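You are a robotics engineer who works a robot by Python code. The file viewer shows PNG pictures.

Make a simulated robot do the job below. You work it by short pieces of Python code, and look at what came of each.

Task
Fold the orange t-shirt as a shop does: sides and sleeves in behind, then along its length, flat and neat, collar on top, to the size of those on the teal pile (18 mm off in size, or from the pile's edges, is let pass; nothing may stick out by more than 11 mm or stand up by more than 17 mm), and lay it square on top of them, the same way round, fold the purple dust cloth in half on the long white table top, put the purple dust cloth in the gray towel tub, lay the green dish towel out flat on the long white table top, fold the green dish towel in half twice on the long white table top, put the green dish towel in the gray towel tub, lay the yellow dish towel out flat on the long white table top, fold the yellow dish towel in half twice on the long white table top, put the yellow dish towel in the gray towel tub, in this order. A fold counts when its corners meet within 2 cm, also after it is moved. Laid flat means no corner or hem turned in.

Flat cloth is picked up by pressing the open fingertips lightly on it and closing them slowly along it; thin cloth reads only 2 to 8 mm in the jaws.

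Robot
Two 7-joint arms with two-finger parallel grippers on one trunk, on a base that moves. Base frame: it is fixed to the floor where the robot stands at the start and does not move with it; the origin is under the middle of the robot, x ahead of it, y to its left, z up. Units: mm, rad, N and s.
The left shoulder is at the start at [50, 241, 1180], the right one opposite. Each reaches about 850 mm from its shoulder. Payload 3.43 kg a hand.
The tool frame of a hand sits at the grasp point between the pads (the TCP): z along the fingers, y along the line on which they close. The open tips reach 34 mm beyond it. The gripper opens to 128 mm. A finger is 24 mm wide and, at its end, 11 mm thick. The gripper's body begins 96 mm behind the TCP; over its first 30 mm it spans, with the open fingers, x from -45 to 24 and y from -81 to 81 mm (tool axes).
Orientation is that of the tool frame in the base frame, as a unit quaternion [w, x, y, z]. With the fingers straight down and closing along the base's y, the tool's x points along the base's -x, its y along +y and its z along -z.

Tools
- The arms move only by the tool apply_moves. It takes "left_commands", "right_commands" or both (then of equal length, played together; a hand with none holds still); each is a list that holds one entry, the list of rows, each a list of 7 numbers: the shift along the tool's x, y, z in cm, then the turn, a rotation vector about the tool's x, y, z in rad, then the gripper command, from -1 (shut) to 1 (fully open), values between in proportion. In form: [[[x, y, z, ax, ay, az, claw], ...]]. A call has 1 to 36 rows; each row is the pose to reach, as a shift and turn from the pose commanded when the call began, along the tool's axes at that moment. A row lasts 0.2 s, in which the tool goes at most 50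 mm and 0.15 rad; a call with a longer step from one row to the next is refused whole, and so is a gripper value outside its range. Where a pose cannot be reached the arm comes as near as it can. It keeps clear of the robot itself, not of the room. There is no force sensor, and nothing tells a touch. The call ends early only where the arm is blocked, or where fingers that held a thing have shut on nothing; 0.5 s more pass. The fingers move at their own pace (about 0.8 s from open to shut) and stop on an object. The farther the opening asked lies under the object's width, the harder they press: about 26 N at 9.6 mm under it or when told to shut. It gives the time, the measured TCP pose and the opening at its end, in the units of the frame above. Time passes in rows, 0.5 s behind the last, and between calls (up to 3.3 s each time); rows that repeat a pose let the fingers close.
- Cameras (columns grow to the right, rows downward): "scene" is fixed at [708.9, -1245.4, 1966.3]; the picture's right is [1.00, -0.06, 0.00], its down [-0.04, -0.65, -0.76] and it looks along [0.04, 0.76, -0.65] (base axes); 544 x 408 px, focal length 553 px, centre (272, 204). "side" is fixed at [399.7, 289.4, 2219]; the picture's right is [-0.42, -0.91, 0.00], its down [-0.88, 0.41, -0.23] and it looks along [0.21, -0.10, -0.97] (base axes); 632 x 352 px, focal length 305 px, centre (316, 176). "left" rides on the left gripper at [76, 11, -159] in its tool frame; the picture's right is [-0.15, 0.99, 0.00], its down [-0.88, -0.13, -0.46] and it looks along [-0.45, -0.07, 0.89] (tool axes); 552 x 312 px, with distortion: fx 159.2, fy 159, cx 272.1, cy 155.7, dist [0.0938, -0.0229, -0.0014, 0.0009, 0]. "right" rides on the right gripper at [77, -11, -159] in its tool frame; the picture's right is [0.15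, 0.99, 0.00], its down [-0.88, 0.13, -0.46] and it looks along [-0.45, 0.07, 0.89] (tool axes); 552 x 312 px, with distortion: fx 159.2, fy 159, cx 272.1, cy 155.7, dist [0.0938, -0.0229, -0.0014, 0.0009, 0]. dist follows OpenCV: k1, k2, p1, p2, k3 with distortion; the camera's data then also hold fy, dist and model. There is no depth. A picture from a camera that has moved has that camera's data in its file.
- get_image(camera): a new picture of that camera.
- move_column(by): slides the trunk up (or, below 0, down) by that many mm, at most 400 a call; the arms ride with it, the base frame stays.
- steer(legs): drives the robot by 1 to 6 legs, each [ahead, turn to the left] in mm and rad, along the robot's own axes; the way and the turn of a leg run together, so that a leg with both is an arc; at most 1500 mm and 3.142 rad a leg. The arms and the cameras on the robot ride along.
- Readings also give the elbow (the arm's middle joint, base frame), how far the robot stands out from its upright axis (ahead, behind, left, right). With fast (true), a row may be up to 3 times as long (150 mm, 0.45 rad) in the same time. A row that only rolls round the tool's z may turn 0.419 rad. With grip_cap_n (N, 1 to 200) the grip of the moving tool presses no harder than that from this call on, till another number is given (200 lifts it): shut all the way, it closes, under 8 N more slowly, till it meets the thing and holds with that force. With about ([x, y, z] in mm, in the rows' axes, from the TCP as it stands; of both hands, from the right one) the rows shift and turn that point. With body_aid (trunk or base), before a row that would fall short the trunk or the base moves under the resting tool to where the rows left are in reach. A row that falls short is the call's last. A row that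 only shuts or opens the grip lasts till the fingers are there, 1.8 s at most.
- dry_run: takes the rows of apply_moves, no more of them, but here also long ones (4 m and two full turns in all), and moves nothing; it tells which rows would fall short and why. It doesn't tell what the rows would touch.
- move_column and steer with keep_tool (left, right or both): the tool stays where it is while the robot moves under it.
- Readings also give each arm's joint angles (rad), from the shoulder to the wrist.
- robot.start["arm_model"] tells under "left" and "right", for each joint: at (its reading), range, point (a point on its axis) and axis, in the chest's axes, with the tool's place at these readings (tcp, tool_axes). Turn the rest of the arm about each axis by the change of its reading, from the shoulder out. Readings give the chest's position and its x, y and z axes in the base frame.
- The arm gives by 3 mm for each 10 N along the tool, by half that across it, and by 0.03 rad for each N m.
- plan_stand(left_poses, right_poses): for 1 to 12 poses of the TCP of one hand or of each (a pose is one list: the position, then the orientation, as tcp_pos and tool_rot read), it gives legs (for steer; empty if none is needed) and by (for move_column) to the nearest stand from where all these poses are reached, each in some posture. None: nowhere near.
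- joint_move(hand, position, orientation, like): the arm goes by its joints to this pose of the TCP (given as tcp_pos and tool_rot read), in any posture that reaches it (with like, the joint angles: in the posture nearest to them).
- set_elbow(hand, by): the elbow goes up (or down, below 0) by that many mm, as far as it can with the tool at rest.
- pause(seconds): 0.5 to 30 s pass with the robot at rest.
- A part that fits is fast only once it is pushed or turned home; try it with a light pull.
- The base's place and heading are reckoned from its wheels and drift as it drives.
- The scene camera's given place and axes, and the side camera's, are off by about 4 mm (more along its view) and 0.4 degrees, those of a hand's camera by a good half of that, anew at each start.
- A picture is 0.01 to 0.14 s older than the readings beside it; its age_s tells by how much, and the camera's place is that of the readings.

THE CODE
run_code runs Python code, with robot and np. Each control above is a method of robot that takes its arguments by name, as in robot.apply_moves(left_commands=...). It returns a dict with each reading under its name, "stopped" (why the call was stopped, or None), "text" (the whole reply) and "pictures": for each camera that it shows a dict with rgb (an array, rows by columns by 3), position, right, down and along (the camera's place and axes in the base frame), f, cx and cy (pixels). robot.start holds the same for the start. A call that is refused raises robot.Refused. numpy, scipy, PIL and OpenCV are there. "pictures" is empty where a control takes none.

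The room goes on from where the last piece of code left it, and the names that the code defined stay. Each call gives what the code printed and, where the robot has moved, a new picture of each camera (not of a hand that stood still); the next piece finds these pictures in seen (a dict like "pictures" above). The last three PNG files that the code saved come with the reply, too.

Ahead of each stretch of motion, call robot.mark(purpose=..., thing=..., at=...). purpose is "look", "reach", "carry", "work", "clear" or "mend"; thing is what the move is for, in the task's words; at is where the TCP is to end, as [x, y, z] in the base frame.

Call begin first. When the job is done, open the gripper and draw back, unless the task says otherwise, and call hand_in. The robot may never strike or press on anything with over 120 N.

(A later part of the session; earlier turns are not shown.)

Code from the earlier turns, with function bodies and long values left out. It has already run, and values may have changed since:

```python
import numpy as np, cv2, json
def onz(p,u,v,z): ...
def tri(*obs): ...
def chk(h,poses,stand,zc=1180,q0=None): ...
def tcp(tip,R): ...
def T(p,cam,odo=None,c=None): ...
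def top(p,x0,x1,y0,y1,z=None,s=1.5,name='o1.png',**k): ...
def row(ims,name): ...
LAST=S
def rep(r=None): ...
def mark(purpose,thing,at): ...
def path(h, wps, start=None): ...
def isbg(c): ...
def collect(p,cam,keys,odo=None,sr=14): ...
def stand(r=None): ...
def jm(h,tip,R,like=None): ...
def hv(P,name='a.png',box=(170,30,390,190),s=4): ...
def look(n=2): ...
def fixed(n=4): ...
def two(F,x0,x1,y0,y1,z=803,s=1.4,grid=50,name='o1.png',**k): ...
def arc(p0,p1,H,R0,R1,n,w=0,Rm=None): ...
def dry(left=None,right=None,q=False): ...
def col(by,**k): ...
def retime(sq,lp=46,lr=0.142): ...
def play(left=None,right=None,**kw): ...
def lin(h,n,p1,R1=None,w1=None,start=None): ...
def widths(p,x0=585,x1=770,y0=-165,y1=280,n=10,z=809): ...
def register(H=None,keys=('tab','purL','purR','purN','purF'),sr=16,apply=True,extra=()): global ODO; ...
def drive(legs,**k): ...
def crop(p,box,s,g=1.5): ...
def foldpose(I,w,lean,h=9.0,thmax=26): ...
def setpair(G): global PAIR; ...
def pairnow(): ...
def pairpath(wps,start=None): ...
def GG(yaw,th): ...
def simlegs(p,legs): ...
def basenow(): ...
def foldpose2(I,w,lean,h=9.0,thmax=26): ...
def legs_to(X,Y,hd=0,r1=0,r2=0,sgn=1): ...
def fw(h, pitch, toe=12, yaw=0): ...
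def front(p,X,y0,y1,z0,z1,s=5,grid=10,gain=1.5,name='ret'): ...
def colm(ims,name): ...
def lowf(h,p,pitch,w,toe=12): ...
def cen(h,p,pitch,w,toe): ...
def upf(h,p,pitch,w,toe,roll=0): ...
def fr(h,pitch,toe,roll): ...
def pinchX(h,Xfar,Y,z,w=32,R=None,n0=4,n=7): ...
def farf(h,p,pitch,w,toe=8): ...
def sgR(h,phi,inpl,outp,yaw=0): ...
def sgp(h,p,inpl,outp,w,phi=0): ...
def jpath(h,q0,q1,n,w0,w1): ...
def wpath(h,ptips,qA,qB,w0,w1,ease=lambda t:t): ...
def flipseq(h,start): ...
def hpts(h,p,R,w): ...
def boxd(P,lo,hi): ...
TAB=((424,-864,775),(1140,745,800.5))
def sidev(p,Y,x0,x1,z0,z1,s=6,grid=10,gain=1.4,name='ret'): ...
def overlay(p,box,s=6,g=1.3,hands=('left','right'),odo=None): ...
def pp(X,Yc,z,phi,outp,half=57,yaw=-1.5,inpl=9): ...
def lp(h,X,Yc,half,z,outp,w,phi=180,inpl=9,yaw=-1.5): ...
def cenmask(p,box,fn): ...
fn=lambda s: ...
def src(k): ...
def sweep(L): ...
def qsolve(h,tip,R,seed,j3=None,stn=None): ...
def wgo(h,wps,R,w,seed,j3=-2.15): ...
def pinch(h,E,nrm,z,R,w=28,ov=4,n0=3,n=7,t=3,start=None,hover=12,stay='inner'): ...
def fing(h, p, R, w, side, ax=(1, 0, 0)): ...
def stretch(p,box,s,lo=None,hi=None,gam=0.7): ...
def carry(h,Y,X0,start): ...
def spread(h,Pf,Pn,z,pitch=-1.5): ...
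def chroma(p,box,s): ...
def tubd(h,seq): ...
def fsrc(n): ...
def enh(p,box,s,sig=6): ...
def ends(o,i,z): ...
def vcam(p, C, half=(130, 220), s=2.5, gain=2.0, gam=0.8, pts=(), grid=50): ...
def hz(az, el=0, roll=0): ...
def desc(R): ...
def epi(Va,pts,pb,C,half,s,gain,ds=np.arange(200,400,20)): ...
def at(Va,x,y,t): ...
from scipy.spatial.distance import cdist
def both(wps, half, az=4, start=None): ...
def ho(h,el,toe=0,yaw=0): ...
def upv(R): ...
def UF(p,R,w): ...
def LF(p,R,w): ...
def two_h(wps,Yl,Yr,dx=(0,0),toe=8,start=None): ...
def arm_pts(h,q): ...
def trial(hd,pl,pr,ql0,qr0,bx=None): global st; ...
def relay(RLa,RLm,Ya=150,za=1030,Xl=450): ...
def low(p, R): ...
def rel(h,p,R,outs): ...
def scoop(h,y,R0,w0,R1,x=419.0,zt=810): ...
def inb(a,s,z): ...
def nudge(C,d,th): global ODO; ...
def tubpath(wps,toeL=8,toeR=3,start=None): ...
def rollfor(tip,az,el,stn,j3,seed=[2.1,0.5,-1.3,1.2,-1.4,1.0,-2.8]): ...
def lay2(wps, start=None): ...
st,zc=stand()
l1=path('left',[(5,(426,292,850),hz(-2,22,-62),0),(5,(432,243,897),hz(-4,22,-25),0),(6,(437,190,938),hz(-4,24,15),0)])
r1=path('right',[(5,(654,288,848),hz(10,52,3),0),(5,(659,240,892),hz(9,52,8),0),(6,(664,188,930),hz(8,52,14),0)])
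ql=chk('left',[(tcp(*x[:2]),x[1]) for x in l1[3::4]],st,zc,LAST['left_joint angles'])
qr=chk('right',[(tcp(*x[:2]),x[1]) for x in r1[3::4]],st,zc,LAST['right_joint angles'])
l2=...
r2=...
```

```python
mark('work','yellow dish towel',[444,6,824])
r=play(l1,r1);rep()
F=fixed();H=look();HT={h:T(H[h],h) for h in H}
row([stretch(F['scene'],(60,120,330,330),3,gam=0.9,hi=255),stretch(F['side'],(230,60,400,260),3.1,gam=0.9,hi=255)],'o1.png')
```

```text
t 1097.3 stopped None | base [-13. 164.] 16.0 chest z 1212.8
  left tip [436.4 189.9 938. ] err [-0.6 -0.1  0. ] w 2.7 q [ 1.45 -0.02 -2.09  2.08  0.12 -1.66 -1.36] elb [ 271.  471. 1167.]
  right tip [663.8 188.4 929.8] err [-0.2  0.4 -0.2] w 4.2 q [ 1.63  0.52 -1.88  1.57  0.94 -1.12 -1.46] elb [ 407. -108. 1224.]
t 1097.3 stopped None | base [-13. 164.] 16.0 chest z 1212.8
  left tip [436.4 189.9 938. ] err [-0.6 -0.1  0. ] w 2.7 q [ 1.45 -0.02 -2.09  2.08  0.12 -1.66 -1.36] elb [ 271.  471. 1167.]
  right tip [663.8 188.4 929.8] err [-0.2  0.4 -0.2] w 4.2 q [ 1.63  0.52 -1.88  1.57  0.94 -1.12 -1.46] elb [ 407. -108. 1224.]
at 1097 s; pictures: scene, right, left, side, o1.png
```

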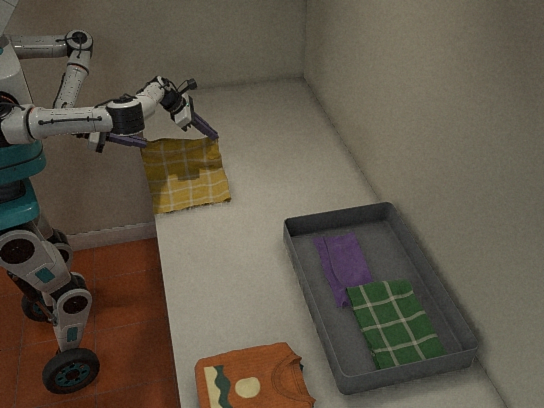

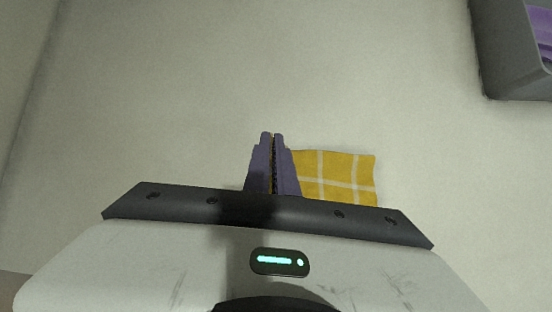

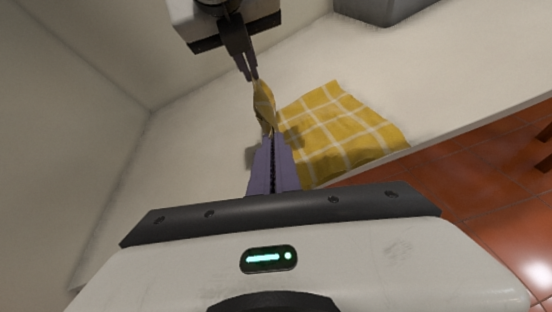

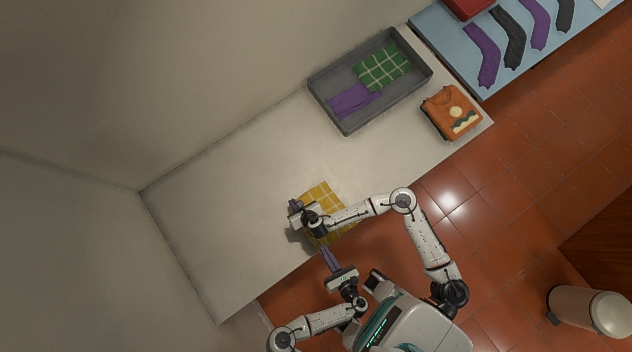

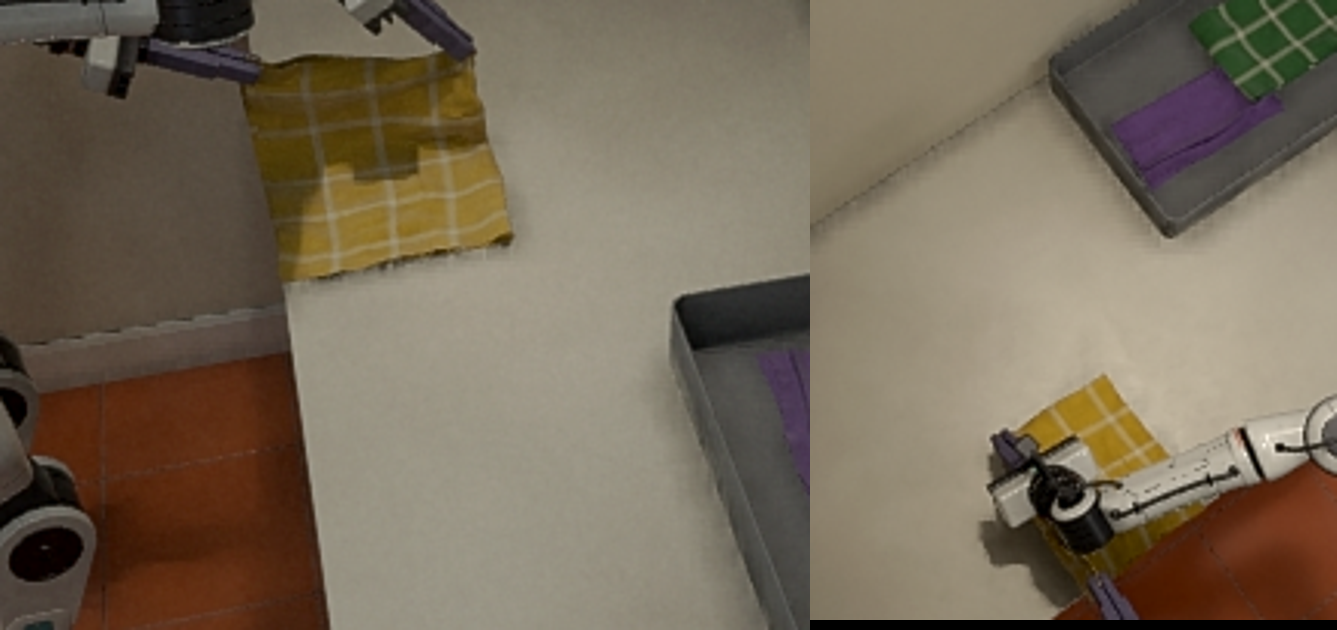

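```python
l2=path('left',[(5,(441,105,888),hz(-12,26,52),0),(4,(444,48,846),hz(-18,28,74),0),(3,(445,18,829),hz(-20,28,80),0)])
r2=path('right',[(5,(668,110,884),hz(18,48,34),0),(4,(671,56,846),hz(24,44,52),0),(3,(672,28,830),hz(26,42,58),0)])
dry(l2,r2)
st,zc=stand()
for hd in (8,0,-6,-12):
    trial(hd,l2[-1],r2[-1],LAST['left_joint angles'],LAST['right_joint angles'])
    trial(hd,l1[-1],r1[-1],LAST['left_joint angles'],LAST['right_joint angles'])
```

```text
left steps (np.float64(24.9), 0.188) right steps (np.float64(25.0), 0.073) every row is in reach
left [417.  28. 845.] err 0.3 0.0 q [ 1.34 -0.35 -2.29  1.57  0.15 -1.32 -2.4 ] elb [ 293.  331. 1134.]
right [649.  17. 853.] err 0.0 0.0 q [ 1.27  0.85 -1.8   1.53  0.59 -0.45 -1.09] elb [ 307. -256. 1145.]
  hd 8 clear 94 115 193 189 L wrist rel [223. -98. 956.]
left [406. 192. 952.] err 0.0 0.0 q [ 1.45  0.07 -2.12  2.16  0.13 -1.77 -1.31] elb [ 307.  458. 1166.]
right [643. 185. 957.] err 0.0 0.0 q [ 1.61  0.31 -1.85  1.4   0.99 -1.06 -1.56] elb [ 379. -100. 1218.]
  hd 8 clear 135 130 202 194 L wrist rel [ 208.   13. 1048.]
left [417.  28. 845.] err 0.2 0.0 q [ 1.39 -0.28 -2.33  1.66  0.2  -1.41 -2.29] elb [ 324.  308. 1146.]
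right [649.  17. 853.] err 0.0 0.0 q [ 1.29  0.63 -1.79  1.37  0.75 -0.43 -1.28] elb [ 288. -242. 1135.]
  hd 0 clear 94 115 193 187 L wrist rel [234. -66. 956.]
left [406. 192. 952.] err 0.1 0.0 q [ 1.44  0.16 -2.14  2.24  0.13 -1.89 -1.24] elb [ 342.  440. 1163.]
right [643. 185. 957.] err 0.0 0.0 q [ 1.58  0.1  -1.82  1.2   1.04 -1.01 -1.69] elb [ 348.  -86. 1210.]
  hd 0 clear 135 123 184 187 L wrist rel [ 204.   42. 1048.]
left [417.  28. 845.] err 0.2 0.0 q [ 1.43 -0.23 -2.36  1.73  0.24 -1.48 -2.2 ] elb [ 345.  286. 1156.]
right [649.  17. 853.] err 0.1 0.0 q [ 1.3   0.46 -1.8   1.23  0.9  -0.4  -1.44] elb [ 273. -227. 1131.]
  hd -6 clear 94 115 193 184 L wrist rel [240. -41. 956.]
left [406. 192. 952.] err 0.1 0.0 q [ 1.43  0.23 -2.16  2.3   0.13 -1.98 -1.19] elb [ 367.  424. 1159.]
right [643. 185. 957.] err 0.0 0.0 q [ 1.55 -0.07 -1.8   1.03  1.08 -0.98 -1.8 ] elb [ 322.  -71. 1203.]
  hd -6 clear 135 110 167 178 L wrist rel [ 198.   63. 1048.]
left [417.  28. 845.] err 0.2 0.0 q [ 1.48 -0.2  -2.42  1.8   0.3  -1.53 -2.09] elb [ 363.  257. 1169.]
right [649.  17. 853.] err 0.0 0.0 q [ 1.31  0.28 -1.82  1.07  1.11 -0.37 -1.66] elb [ 257. -207. 1128.]
  hd -12 clear 94 113 193 179 L wrist rel [243. -16. 956.]
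left [406. 192. 952.] err 0.1 0.0 q [ 1.65  0.11 -2.37  2.36  0.4  -1.99 -0.8 ] elb [ 393.  345. 1223.]
right [643. 185. 957.] err 0.1 0.0 q [ 1.52 -0.25 -1.77  0.84  1.13 -0.94 -1.94] elb [ 294.  -49. 1193.]
  hd -12 clear 135 96 126 127 L wrist rel [ 191.   83. 1048.]
at 1097 s; pictures: scene, side
```

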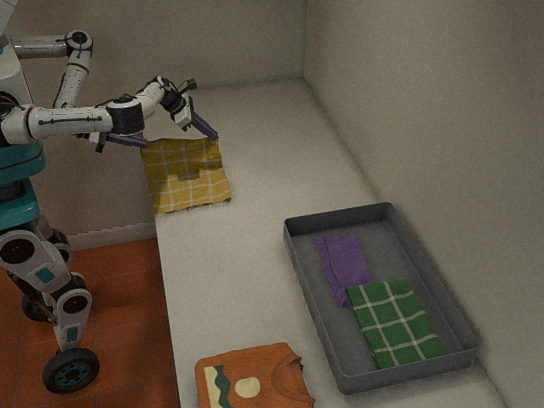

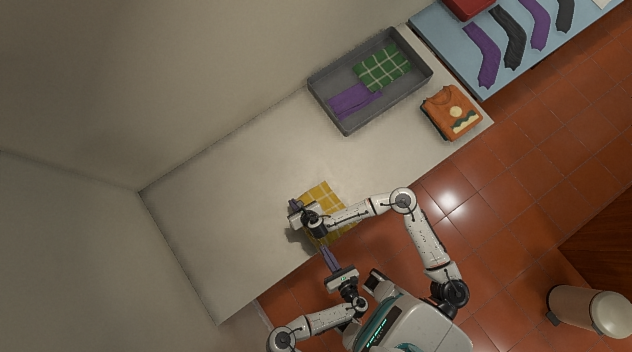

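```python
Rl_,Rr_=hz(-20,28,80),hz(26,42,58)
la=l2+path('left',[(2,(444,6,824),Rl_,0)],start=l2[-1]);ra=r2+path('right',[(2,(671,18,827),Rr_,0)],start=r2[-1])
lb=la+rel('left',(444,6,824),Rl_,[(4,(-28,4,0),24),(3,(-62,14,14),40)]);rb=ra+rel('right',(671,18,827),Rr_,[(4,(-4,-26,0),24),(3,(-22,-56,22),40)])
dry(lb,rb)
print(fsrc('retime'))
for h,s in(('left',la[-1]),('right',ra[-1])):
    P=hpts(h,*s);print(h,'lowest',P[np.argmin(P[:,2])].round(),'table clr',boxd(P,*TAB).min().round(1))
```

```text
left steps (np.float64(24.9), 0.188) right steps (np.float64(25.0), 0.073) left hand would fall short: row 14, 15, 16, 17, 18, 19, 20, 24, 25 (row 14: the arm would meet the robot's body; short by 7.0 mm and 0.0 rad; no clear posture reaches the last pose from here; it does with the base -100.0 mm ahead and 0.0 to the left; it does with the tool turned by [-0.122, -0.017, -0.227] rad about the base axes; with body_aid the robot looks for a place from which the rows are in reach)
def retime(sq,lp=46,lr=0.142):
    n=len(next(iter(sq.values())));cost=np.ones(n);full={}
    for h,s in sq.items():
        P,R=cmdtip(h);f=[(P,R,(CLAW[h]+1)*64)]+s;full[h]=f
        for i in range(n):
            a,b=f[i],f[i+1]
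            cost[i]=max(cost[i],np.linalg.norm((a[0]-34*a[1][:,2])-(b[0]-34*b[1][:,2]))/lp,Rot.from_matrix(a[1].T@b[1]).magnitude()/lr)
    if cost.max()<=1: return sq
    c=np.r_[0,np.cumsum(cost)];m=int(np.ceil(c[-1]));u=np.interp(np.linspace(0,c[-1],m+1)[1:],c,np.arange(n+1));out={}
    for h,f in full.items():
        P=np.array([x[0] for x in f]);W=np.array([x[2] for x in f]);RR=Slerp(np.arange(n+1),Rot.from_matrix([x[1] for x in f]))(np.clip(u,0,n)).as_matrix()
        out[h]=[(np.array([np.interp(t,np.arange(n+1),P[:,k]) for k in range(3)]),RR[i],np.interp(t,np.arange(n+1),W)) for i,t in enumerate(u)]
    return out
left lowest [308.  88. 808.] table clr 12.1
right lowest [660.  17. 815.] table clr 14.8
at 1097 s; pictures: scene, side
```

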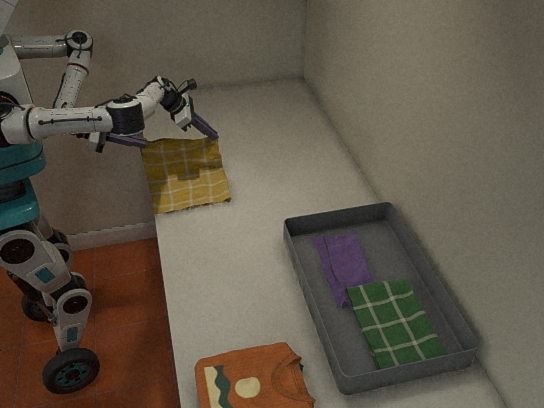

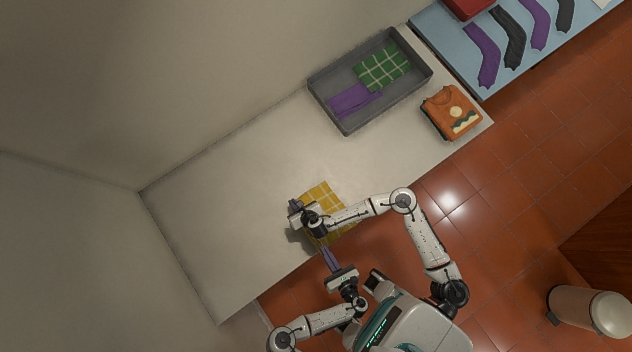

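```python
r=drive([[-10,-0.35]],keep_tool='both')
l2=path('left',[(5,(441,105,888),hz(-12,26,52),0),(4,(444,48,846),hz(-18,28,74),0),(3,(445,18,829),hz(-20,28,80),0)])
r2=path('right',[(5,(668,110,884),hz(18,48,34),0),(4,(671,56,846),hz(24,44,52),0),(3,(672,28,830),hz(26,42,58),0)])
la=l2+path('left',[(2,(444,6,824),Rl_,0)],start=l2[-1]);ra=r2+path('right',[(2,(671,18,827),Rr_,0)],start=r2[-1])
lb=la+rel('left',(444,6,824),Rl_,[(4,(-28,4,0),24),(3,(-62,14,14),40)]);rb=ra+rel('right',(671,18,827),Rr_,[(4,(-4,-26,0),24),(3,(-22,-56,22),40)])
dry(lb,rb)
F=fixed();H=look();HT={h:T(H[h],h) for h in H}
row([top(HT['left'],400,720,-60,200,z=802,s=2,name='ret',grid=50),top(F['scene'],400,720,-60,200,z=802,s=2,name='ret',grid=50)],'o1.png')
```

```text
t 1101.0 stopped None | base [-24. 165.] -3.8 chest z 1213.7
  left tip [436.5 191.6 937.4] err [0. 0. 0.] w 2.7 q [ 1.44  0.23 -2.15  2.27  0.12 -1.92 -1.22] elb [ 348.  436. 1163.]
  right tip [663.8 191.2 930.3] err [0. 0. 0.] w 4.2 q [ 1.55 -0.05 -1.81  1.02  1.09 -0.97 -1.81] elb [ 321.  -66. 1204.]
left steps (np.float64(25.1), 0.19) right steps (np.float64(25.8), 0.073) every row is in reach
at 1101 s; pictures: scene, side, o1.png
```

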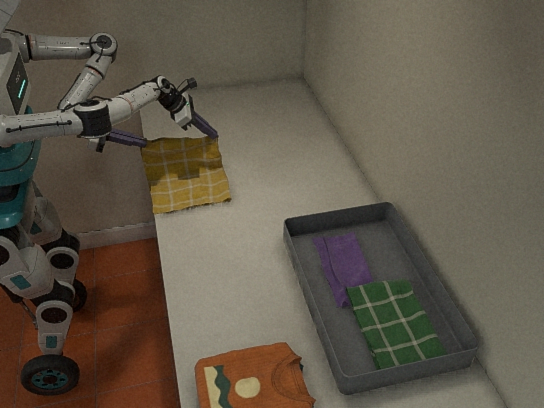

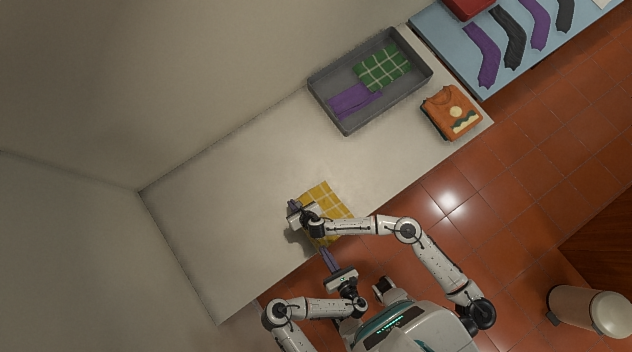

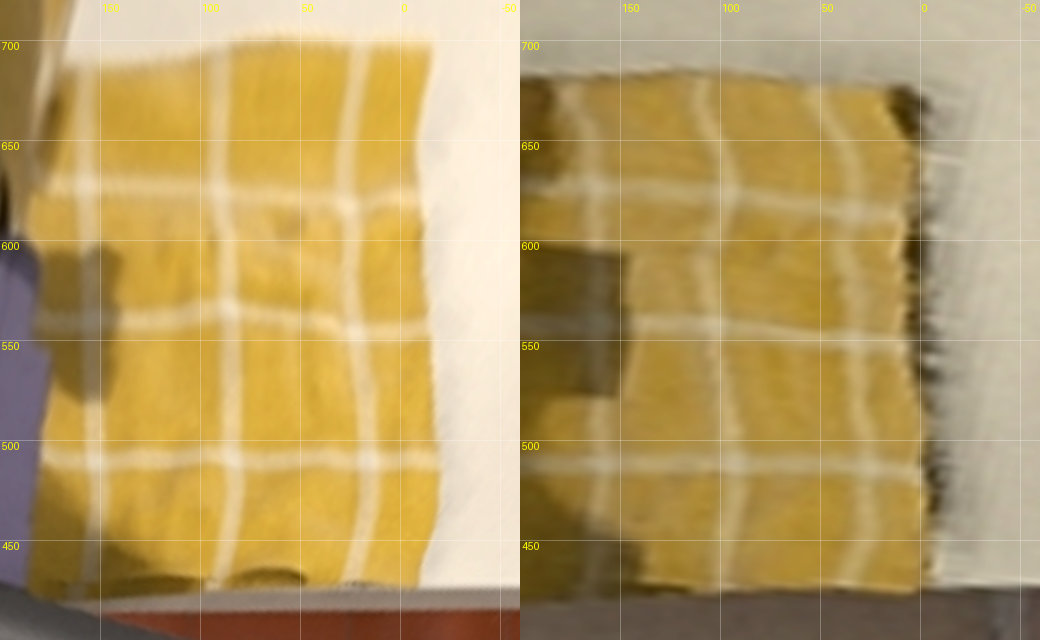

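```python
r=play(l2,r2)
F=fixed();H=look();HT={h:T(H[h],h) for h in H}
row([top(F['side'],380,720,-80,220,z=808,s=1.8,name='ret',grid=50),top(F['scene'],380,720,-80,220,z=808,s=1.8,name='ret',grid=50)],'o1.png')
Ia,Va=vcam(HT['left'],(470,30,812),half=(110,80),s=3,gain=1.2);Ib,Vb=vcam(HT['right'],(650,20,812),half=(110,80),s=3,gain=1.5)
row([Ia,Ib],'o2.png')
```

```text
t 1104.1 stopped None | base [-24. 165.] -3.9 chest z 1213.2
  left tip [445.9  17.8 829.1] err [ 0.9 -0.2  0.1] w 2.7 q [ 1.3  -0.13 -2.23  1.69  0.11 -1.45 -2.4 ] elb [ 331.  325. 1120.]
  right tip [671.4  26.8 829.6] err [-0.6 -1.2 -0.4] w 4.0 q [ 1.26  0.5  -1.72  1.23  0.91 -0.42 -1.5 ] elb [ 269. -228. 1124.]
at 1104 s; pictures: scene, right, left, side, o1.png, o2.png
```

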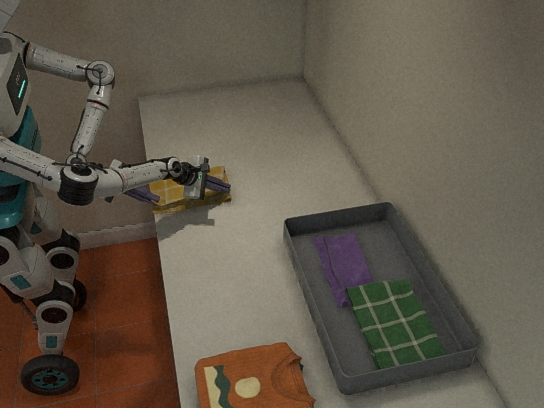

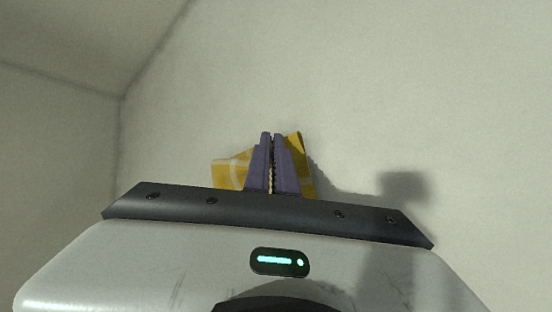

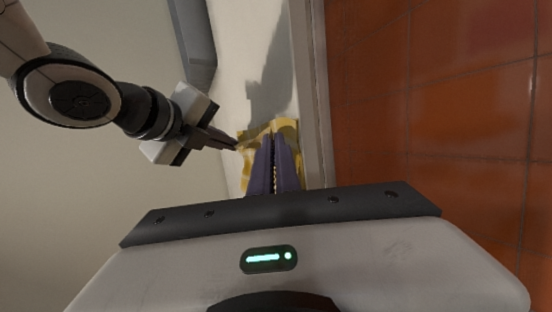

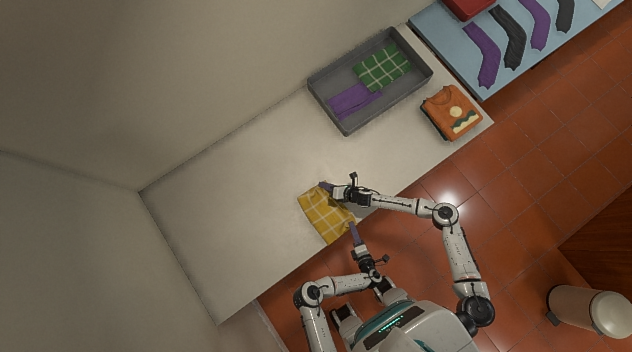

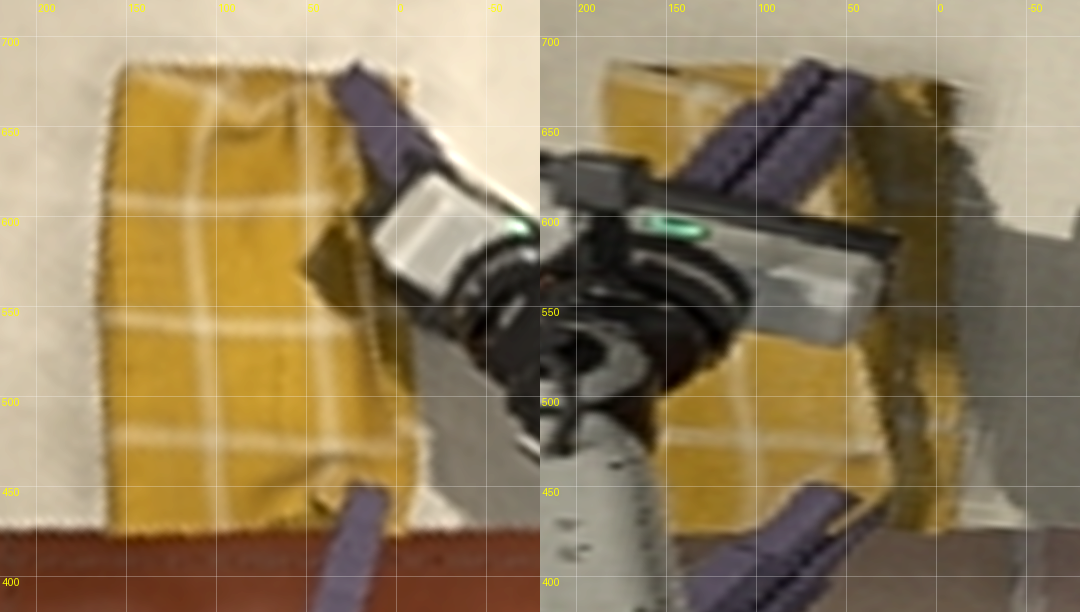

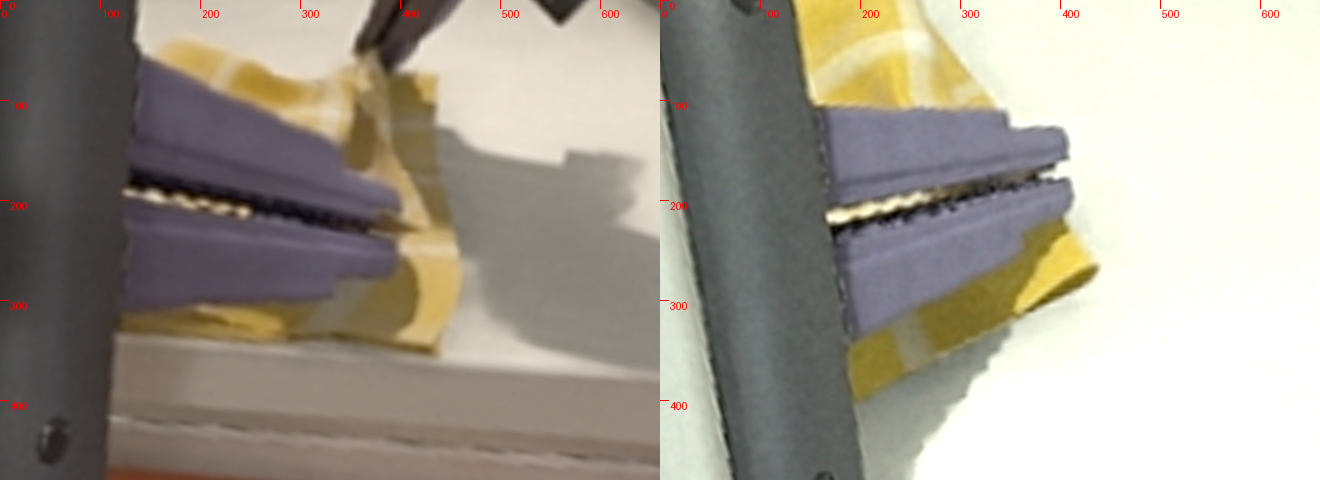

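```python
H=look(6);HT={h:T(H[h],h) for h in H};F=fixed(8)
Ia,Va=vcam(HT['left'],(660,20,822),half=(70,50),s=5,gain=1.1);Ib,Vb=vcam(F['scene'],(660,20,822),half=(70,50),s=5,gain=1.7)
row([Ia,Ib],'o1.png')
Ic,Vc=vcam(HT['left'],(435,10,822),half=(50,40),s=7,gain=1.3);Id,Vd=vcam(F['scene'],(445,20,822),half=(70,56),s=5,gain=1.7)
row([Ic,Id],'o2.png')
Ie,Ve=vcam(HT['right'],(665,20,825),half=(60,45),s=6,gain=1.1);If,Vf=vcam(F['side'],(660,30,822),half=(70,54),s=5,gain=1.3)
row([Ie,If],'o3.png')
```

```text
at 1104 s; pictures: o1.png, o2.png, o3.png
```

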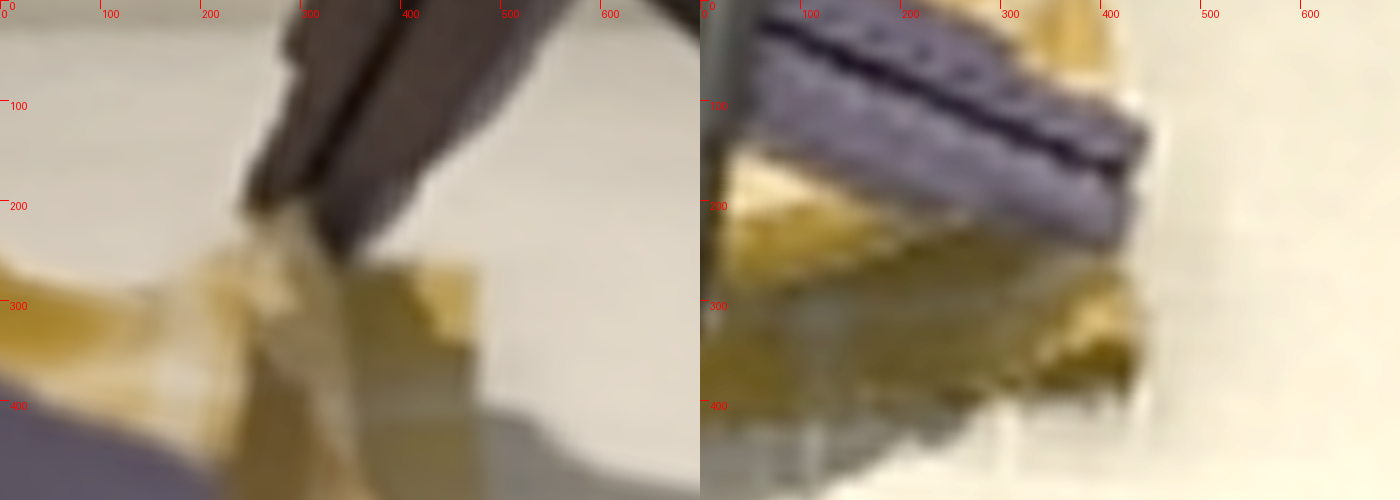

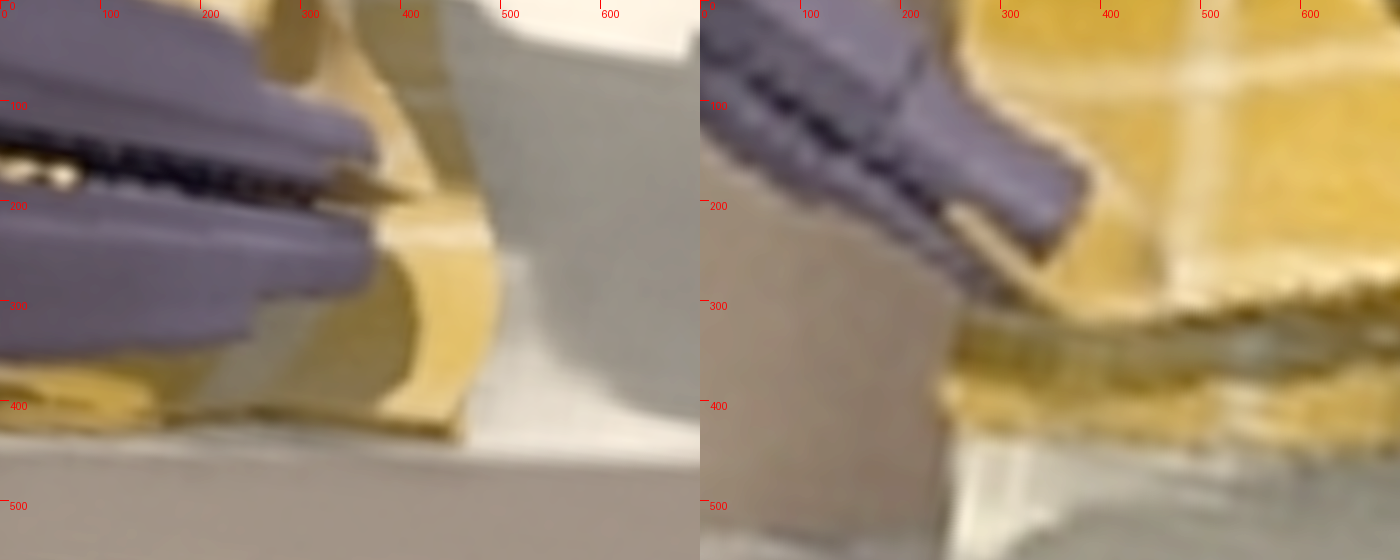

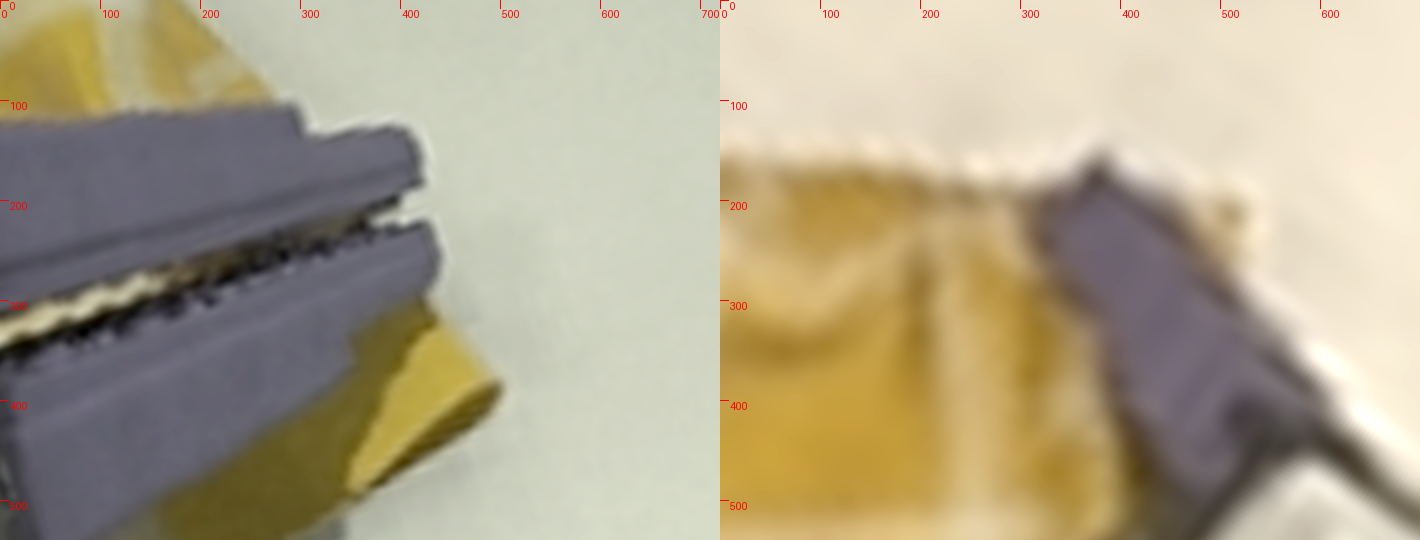

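```python
print('held',tri(Vc(325,158),Vd(248,208)))
print('low top',onz(*Vc(455,418),804).round(1),'low bottom',onz(*Vc(462,443),801).round(1),onz(*Vd(238,400),803).round(1), 'table edge',onz(*Vc(500,462),800.5).round(1),onz(*Vd(245,480),800.5).round(1))
print('far low',tri(Ve(502,385),Va(478,265)),tri(Ve(502,385),Vb(432,355)))
print('right grip cloth',tri(Va(290,200),Vf(315,200)))
```

```text
held (array([424.802,  12.899, 846.054]), [0.2, 0.2])
low top [427.1  -5.5 804. ] low bottom [425.2  -6.5 801. ] [422.8   5.  803. ] table edge [421.6 -11.8 800.5] [424.7 -16.4 800.5]
far low (array([674.925,  -6.38 , 815.045]), [0.5, 0.5]) (array([673.031,  -8.114, 817.248]), [0.8, 0.8])
right grip cloth (array([673.203,  35.405, 828.678]), [2.5, 2.5])
at 1104 s; pictures: none, as the robot has not moved
```

```python
pl_,pr_=(449,0,824),(672,19,830)
la=path('left',[(3,pl_,Rl_,0)]);ra=path('right',[(3,pr_,Rr_,0)])
r=play(la,ra)
H=look(4);HT={h:T(H[h],h) for h in H};F=fixed(6)
Ic,Vc=vcam(HT['left'],(435,0,822),half=(50,40),s=7,gain=1.3);Id,Vd=vcam(F['scene'],(445,0,822),half=(70,56),s=5,gain=1.7)
row([Ic,Id],'o2.png')
row([top(F['side'],380,720,-80,220,z=808,s=1.8,name='ret',grid=50),top(F['scene'],380,720,-80,220,z=808,s=1.8,name='ret',grid=50)],'o1.png')
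```

```text
t 1105.0 stopped None | base [-24. 165.] -3.9 chest z 1213.5
  left tip [449.8   0.2 824.6] err [0.8 0.2 0.6] w 2.7 q [ 1.26 -0.16 -2.2   1.61  0.1  -1.43 -2.44] elb [ 324.  317. 1109.]
  right tip [672.2  19.2 830.3] err [0.2 0.2 0.3] w 4.0 q [ 1.26  0.51 -1.74  1.23  0.94 -0.41 -1.52] elb [ 267. -232. 1126.]
at 1105 s; pictures: scene, right, left, side, o2.png, o1.png
```

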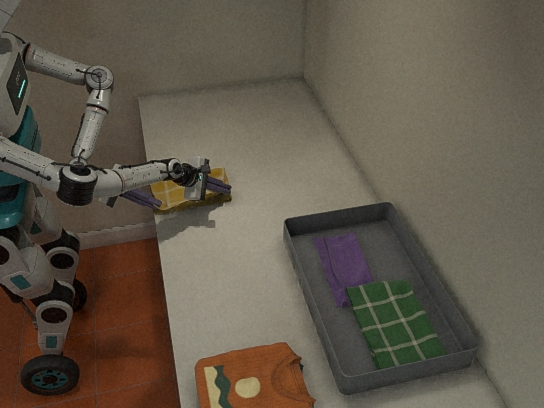

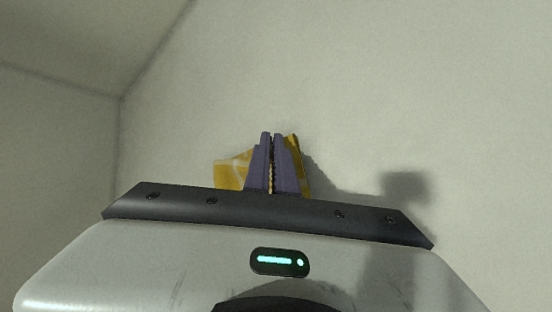

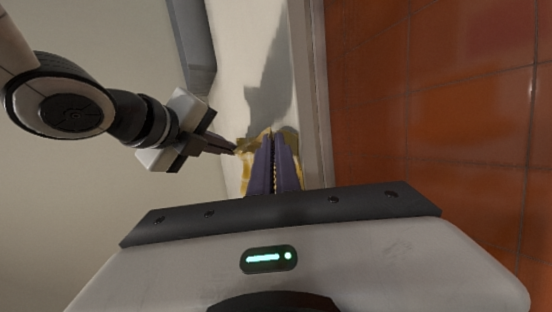

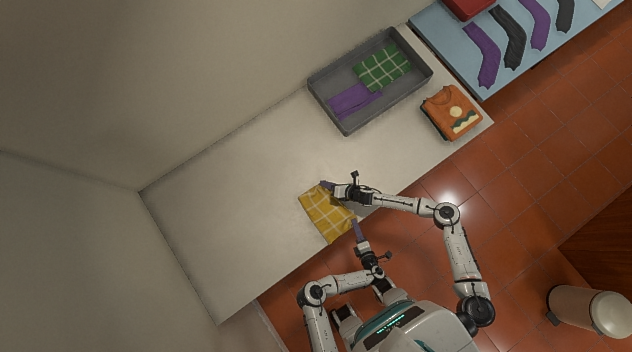

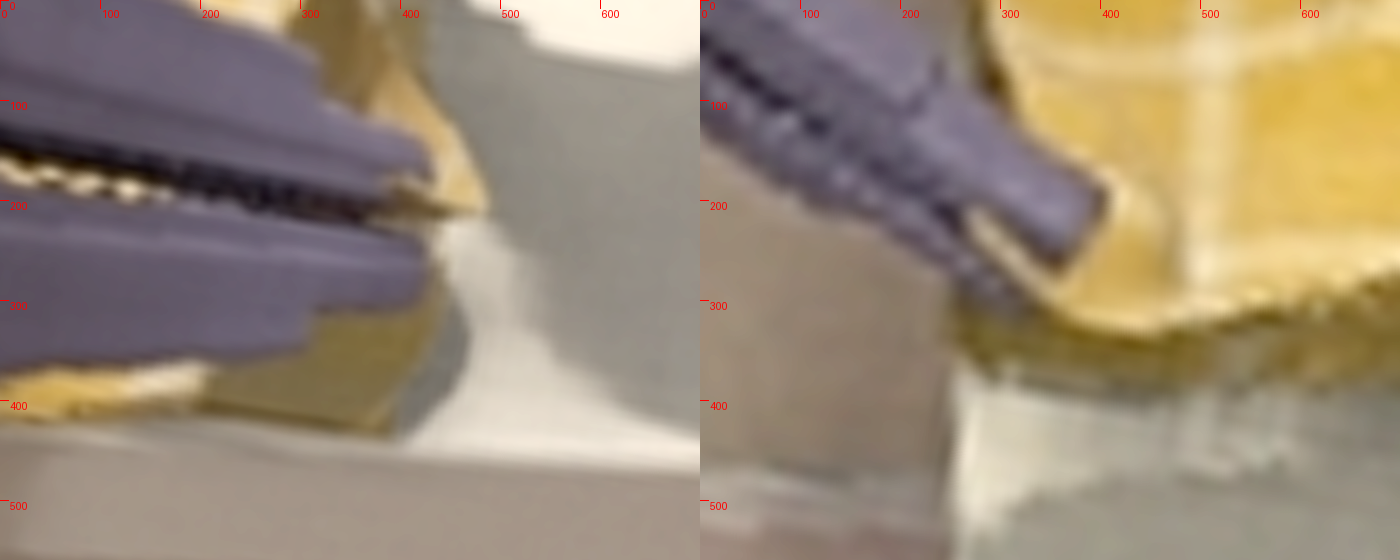

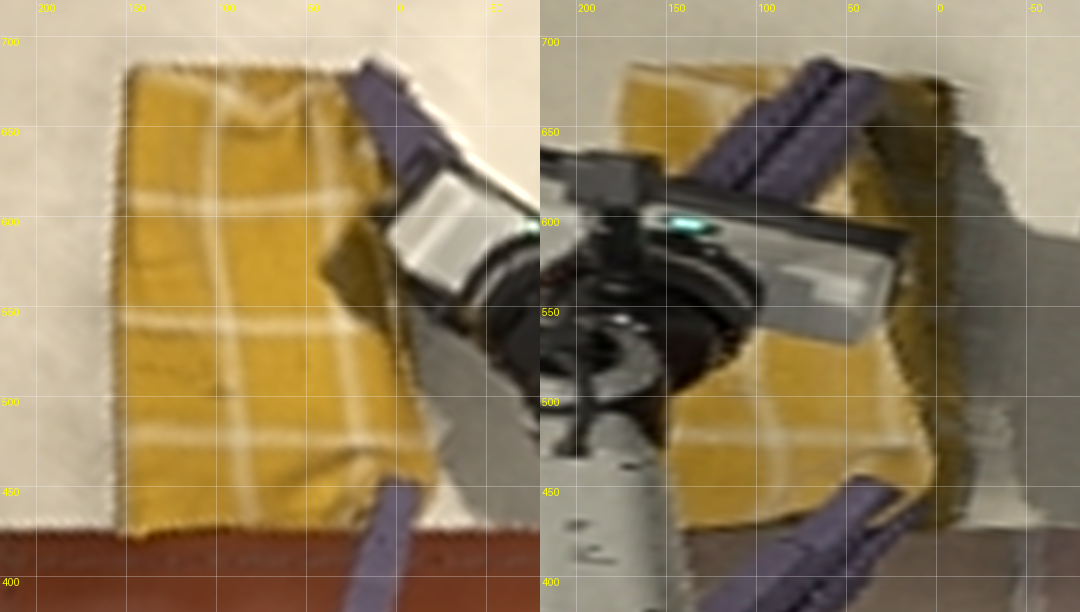

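```python
print('held',tri(Vc(378,182),Vd(268,212)))
print('low',onz(*Vc(388,420),804).round(1),onz(*Vc(392,440),801).round(1))
print('edge ahead',tri(Vc(485,212),Vd(430,335)))
lb=rel('left',pl_,Rl_,[(4,(-30,6,0),24),(3,(-64,16,14),40)]);rb=rel('right',pr_,Rr_,[(4,(-2,-26,1),24),(3,(-18,-58,22),40)])
dry(lb,rb)
for h,s in(('left',lb),('right',rb)):
    for k in (0,3,5,7,10):
        P=hpts(h,*s[k]);Q=P[P[:,0]>424];print(h,k,'lowest over table',Q[np.argmin(Q[:,2])].round() if len(Q) else None,'table clr',boxd(P,*TAB).min().round(1))
```

```text
held (array([428.422,  -3.726, 841.557]), [0.9, 0.9])
low [426.5  -6.2 804. ] [425.8  -6.9 801. ]
edge ahead (array([460.619, -18.403, 822.044]), [1.3, 1.3])
left steps (np.float64(16.6), 0.0) right steps (np.float64(17.7), 0.0) every row is in reach
left 0 lowest over table [444.  11. 807.] table clr 6.9
left 3 lowest over table [447.  11. 813.] table clr 12.1
left 5 lowest over table [436.  13. 812.] table clr 11.5
left 7 lowest over table [434.  18. 843.] table clr 14.1
left 10 lowest over table None table clr 48.9
right 0 lowest over table [659.  14. 815.] table clr 14.1
right 3 lowest over table [661.  18. 818.] table clr 17.8
right 5 lowest over table [660.   9. 818.] table clr 17.6
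right 7 lowest over table [659.  -8. 819.] table clr 18.8
right 10 lowest over table [643. -40. 840.] table clr 39.8
at 1105 s; pictures: scene, side
```

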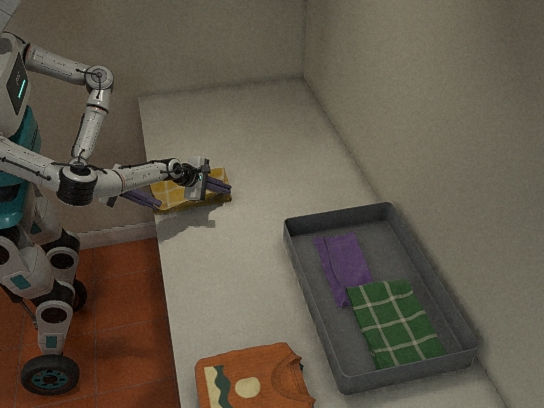

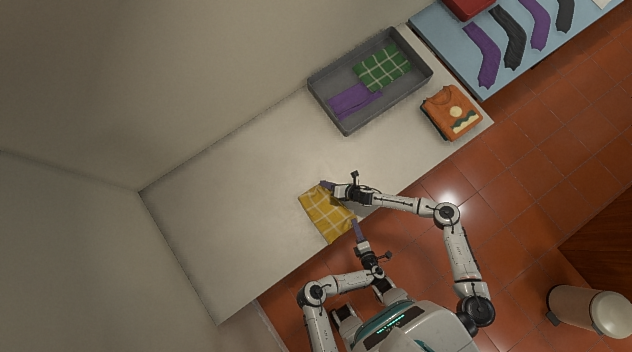

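```python
mark('clear','yellow dish towel',lb[-1][0])
r=play(lb,rb)
H=look(4);HT={h:T(H[h],h) for h in H};F=fixed(6)
Ic,Vc=vcam(HT['left'],(435,0,808),half=(50,40),s=7,gain=1.3);Id,Vd=vcam(F['scene'],(445,0,808),half=(70,56),s=5,gain=1.7)
row([Ic,Id],'o2.png')
Ia,Va=vcam(HT['right'],(660,10,812),half=(70,50),s=5,gain=1.1);Ib,Vb=vcam(F['scene'],(660,10,812),half=(70,50),s=5,gain=1.7)
row([Ia,Ib],'o3.png')
row([top(F['side'],380,720,-80,220,z=808,s=1.8,name='ret',grid=50),top(F['scene'],380,720,-80,220,z=808,s=1.8,name='ret',grid=50)],'o1.png')
```

```text
t 1107.7 stopped None | base [-24. 165.] -3.9 chest z 1213.5
  left tip [395.5  16.1 855.7] err [0.6 0.  0.3] w 39.8 q [ 1.28 -0.16 -2.18  1.84  0.12 -1.63 -2.43] elb [ 327.  318. 1116.]
  right tip [659.5 -24.6 864.9] err [-0.1 -0.1  0.3] w 39.9 q [ 1.36  0.66 -1.78  1.37  1.05 -0.41 -1.59] elb [ 249. -271. 1156.]
at 1108 s; pictures: scene, right, left, side, o2.png, o3.png, o1.png
```

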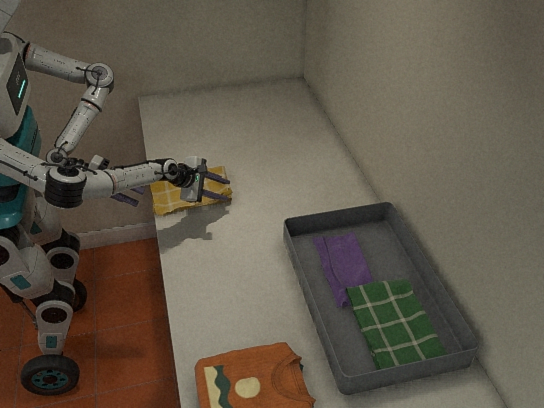

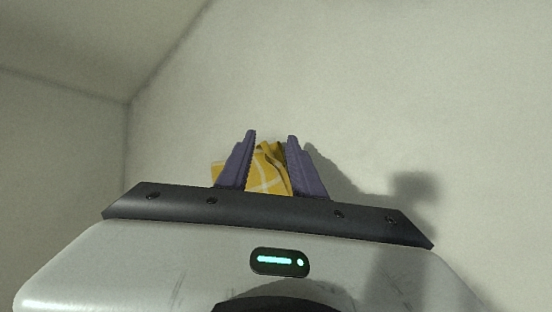

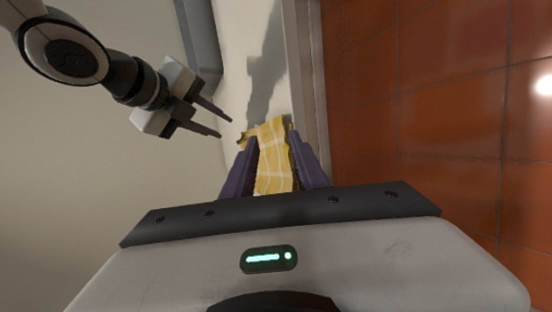

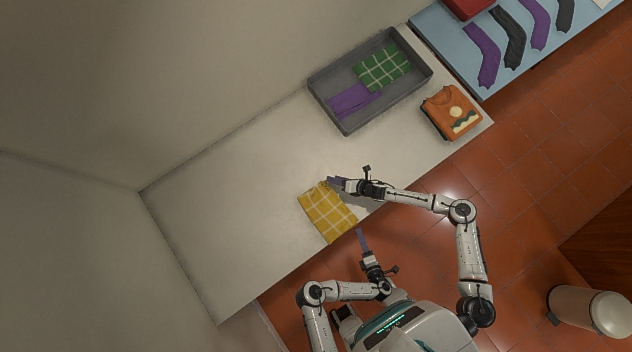

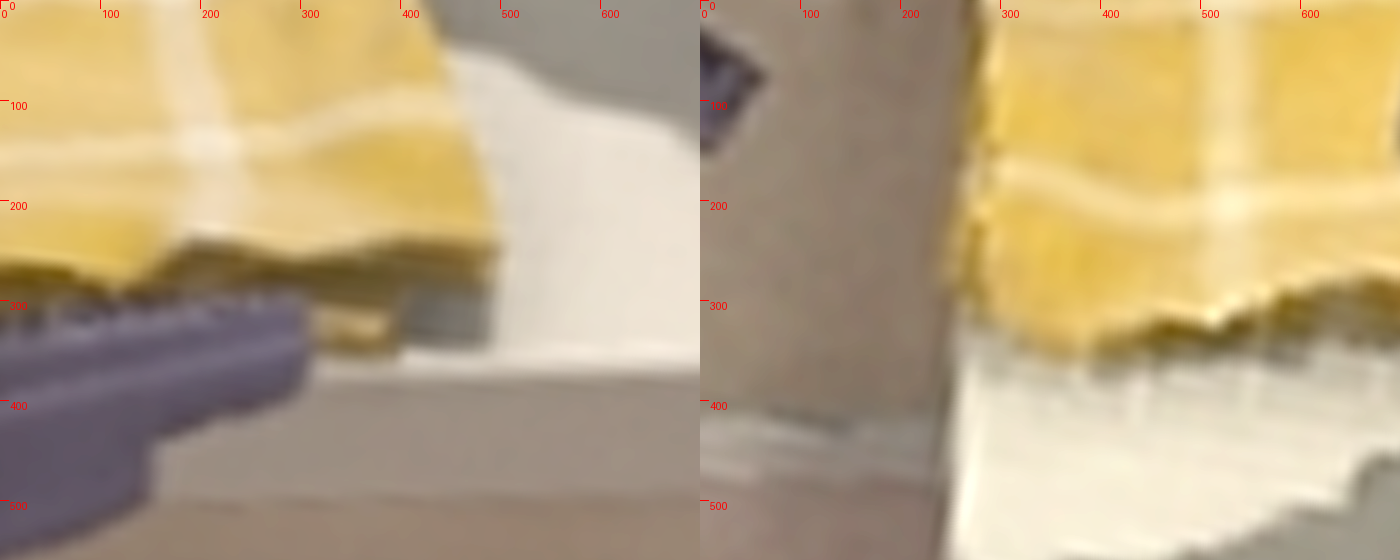

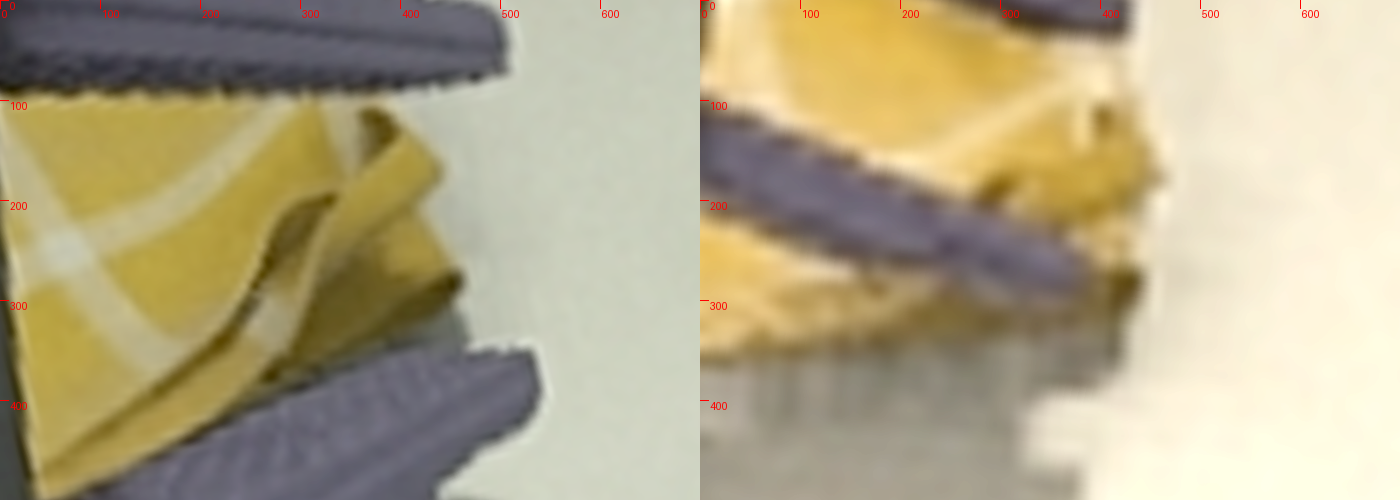

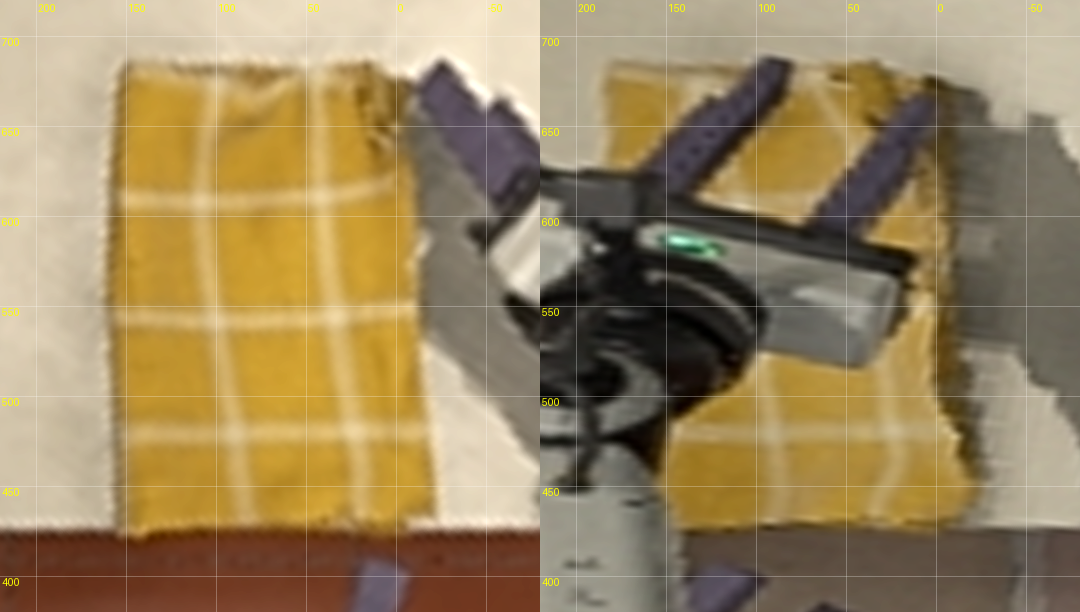

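```python
H=look(8);HT={h:T(H[h],h) for h in H};F=fixed(10)
Ic,Vc=vcam(HT['left'],(435,-5,808),half=(40,30),s=9,gain=1.2)
pts=[(490*9/7-0,0)]
Ic.save('o1.png')
Ie,Ve=vcam(F['side'],(435,0,808),half=(50,40),s=7,gain=1.2);Id,Vd=vcam(F['scene'],(445,0,808),half=(50,40),s=7,gain=1.6)
row([Ie,Id],'o2.png')
Ig,Vg=vcam(HT['left'],(650,10,815),half=(70,45),s=5,gain=1.1);Ih,Vh=vcam(F['side'],(660,10,812),half=(70,50),s=5,gain=1.2)
row([Ig,Ih],'o3.png')
```

```text
at 1108 s; pictures: o1.png, o2.png, o3.png
```

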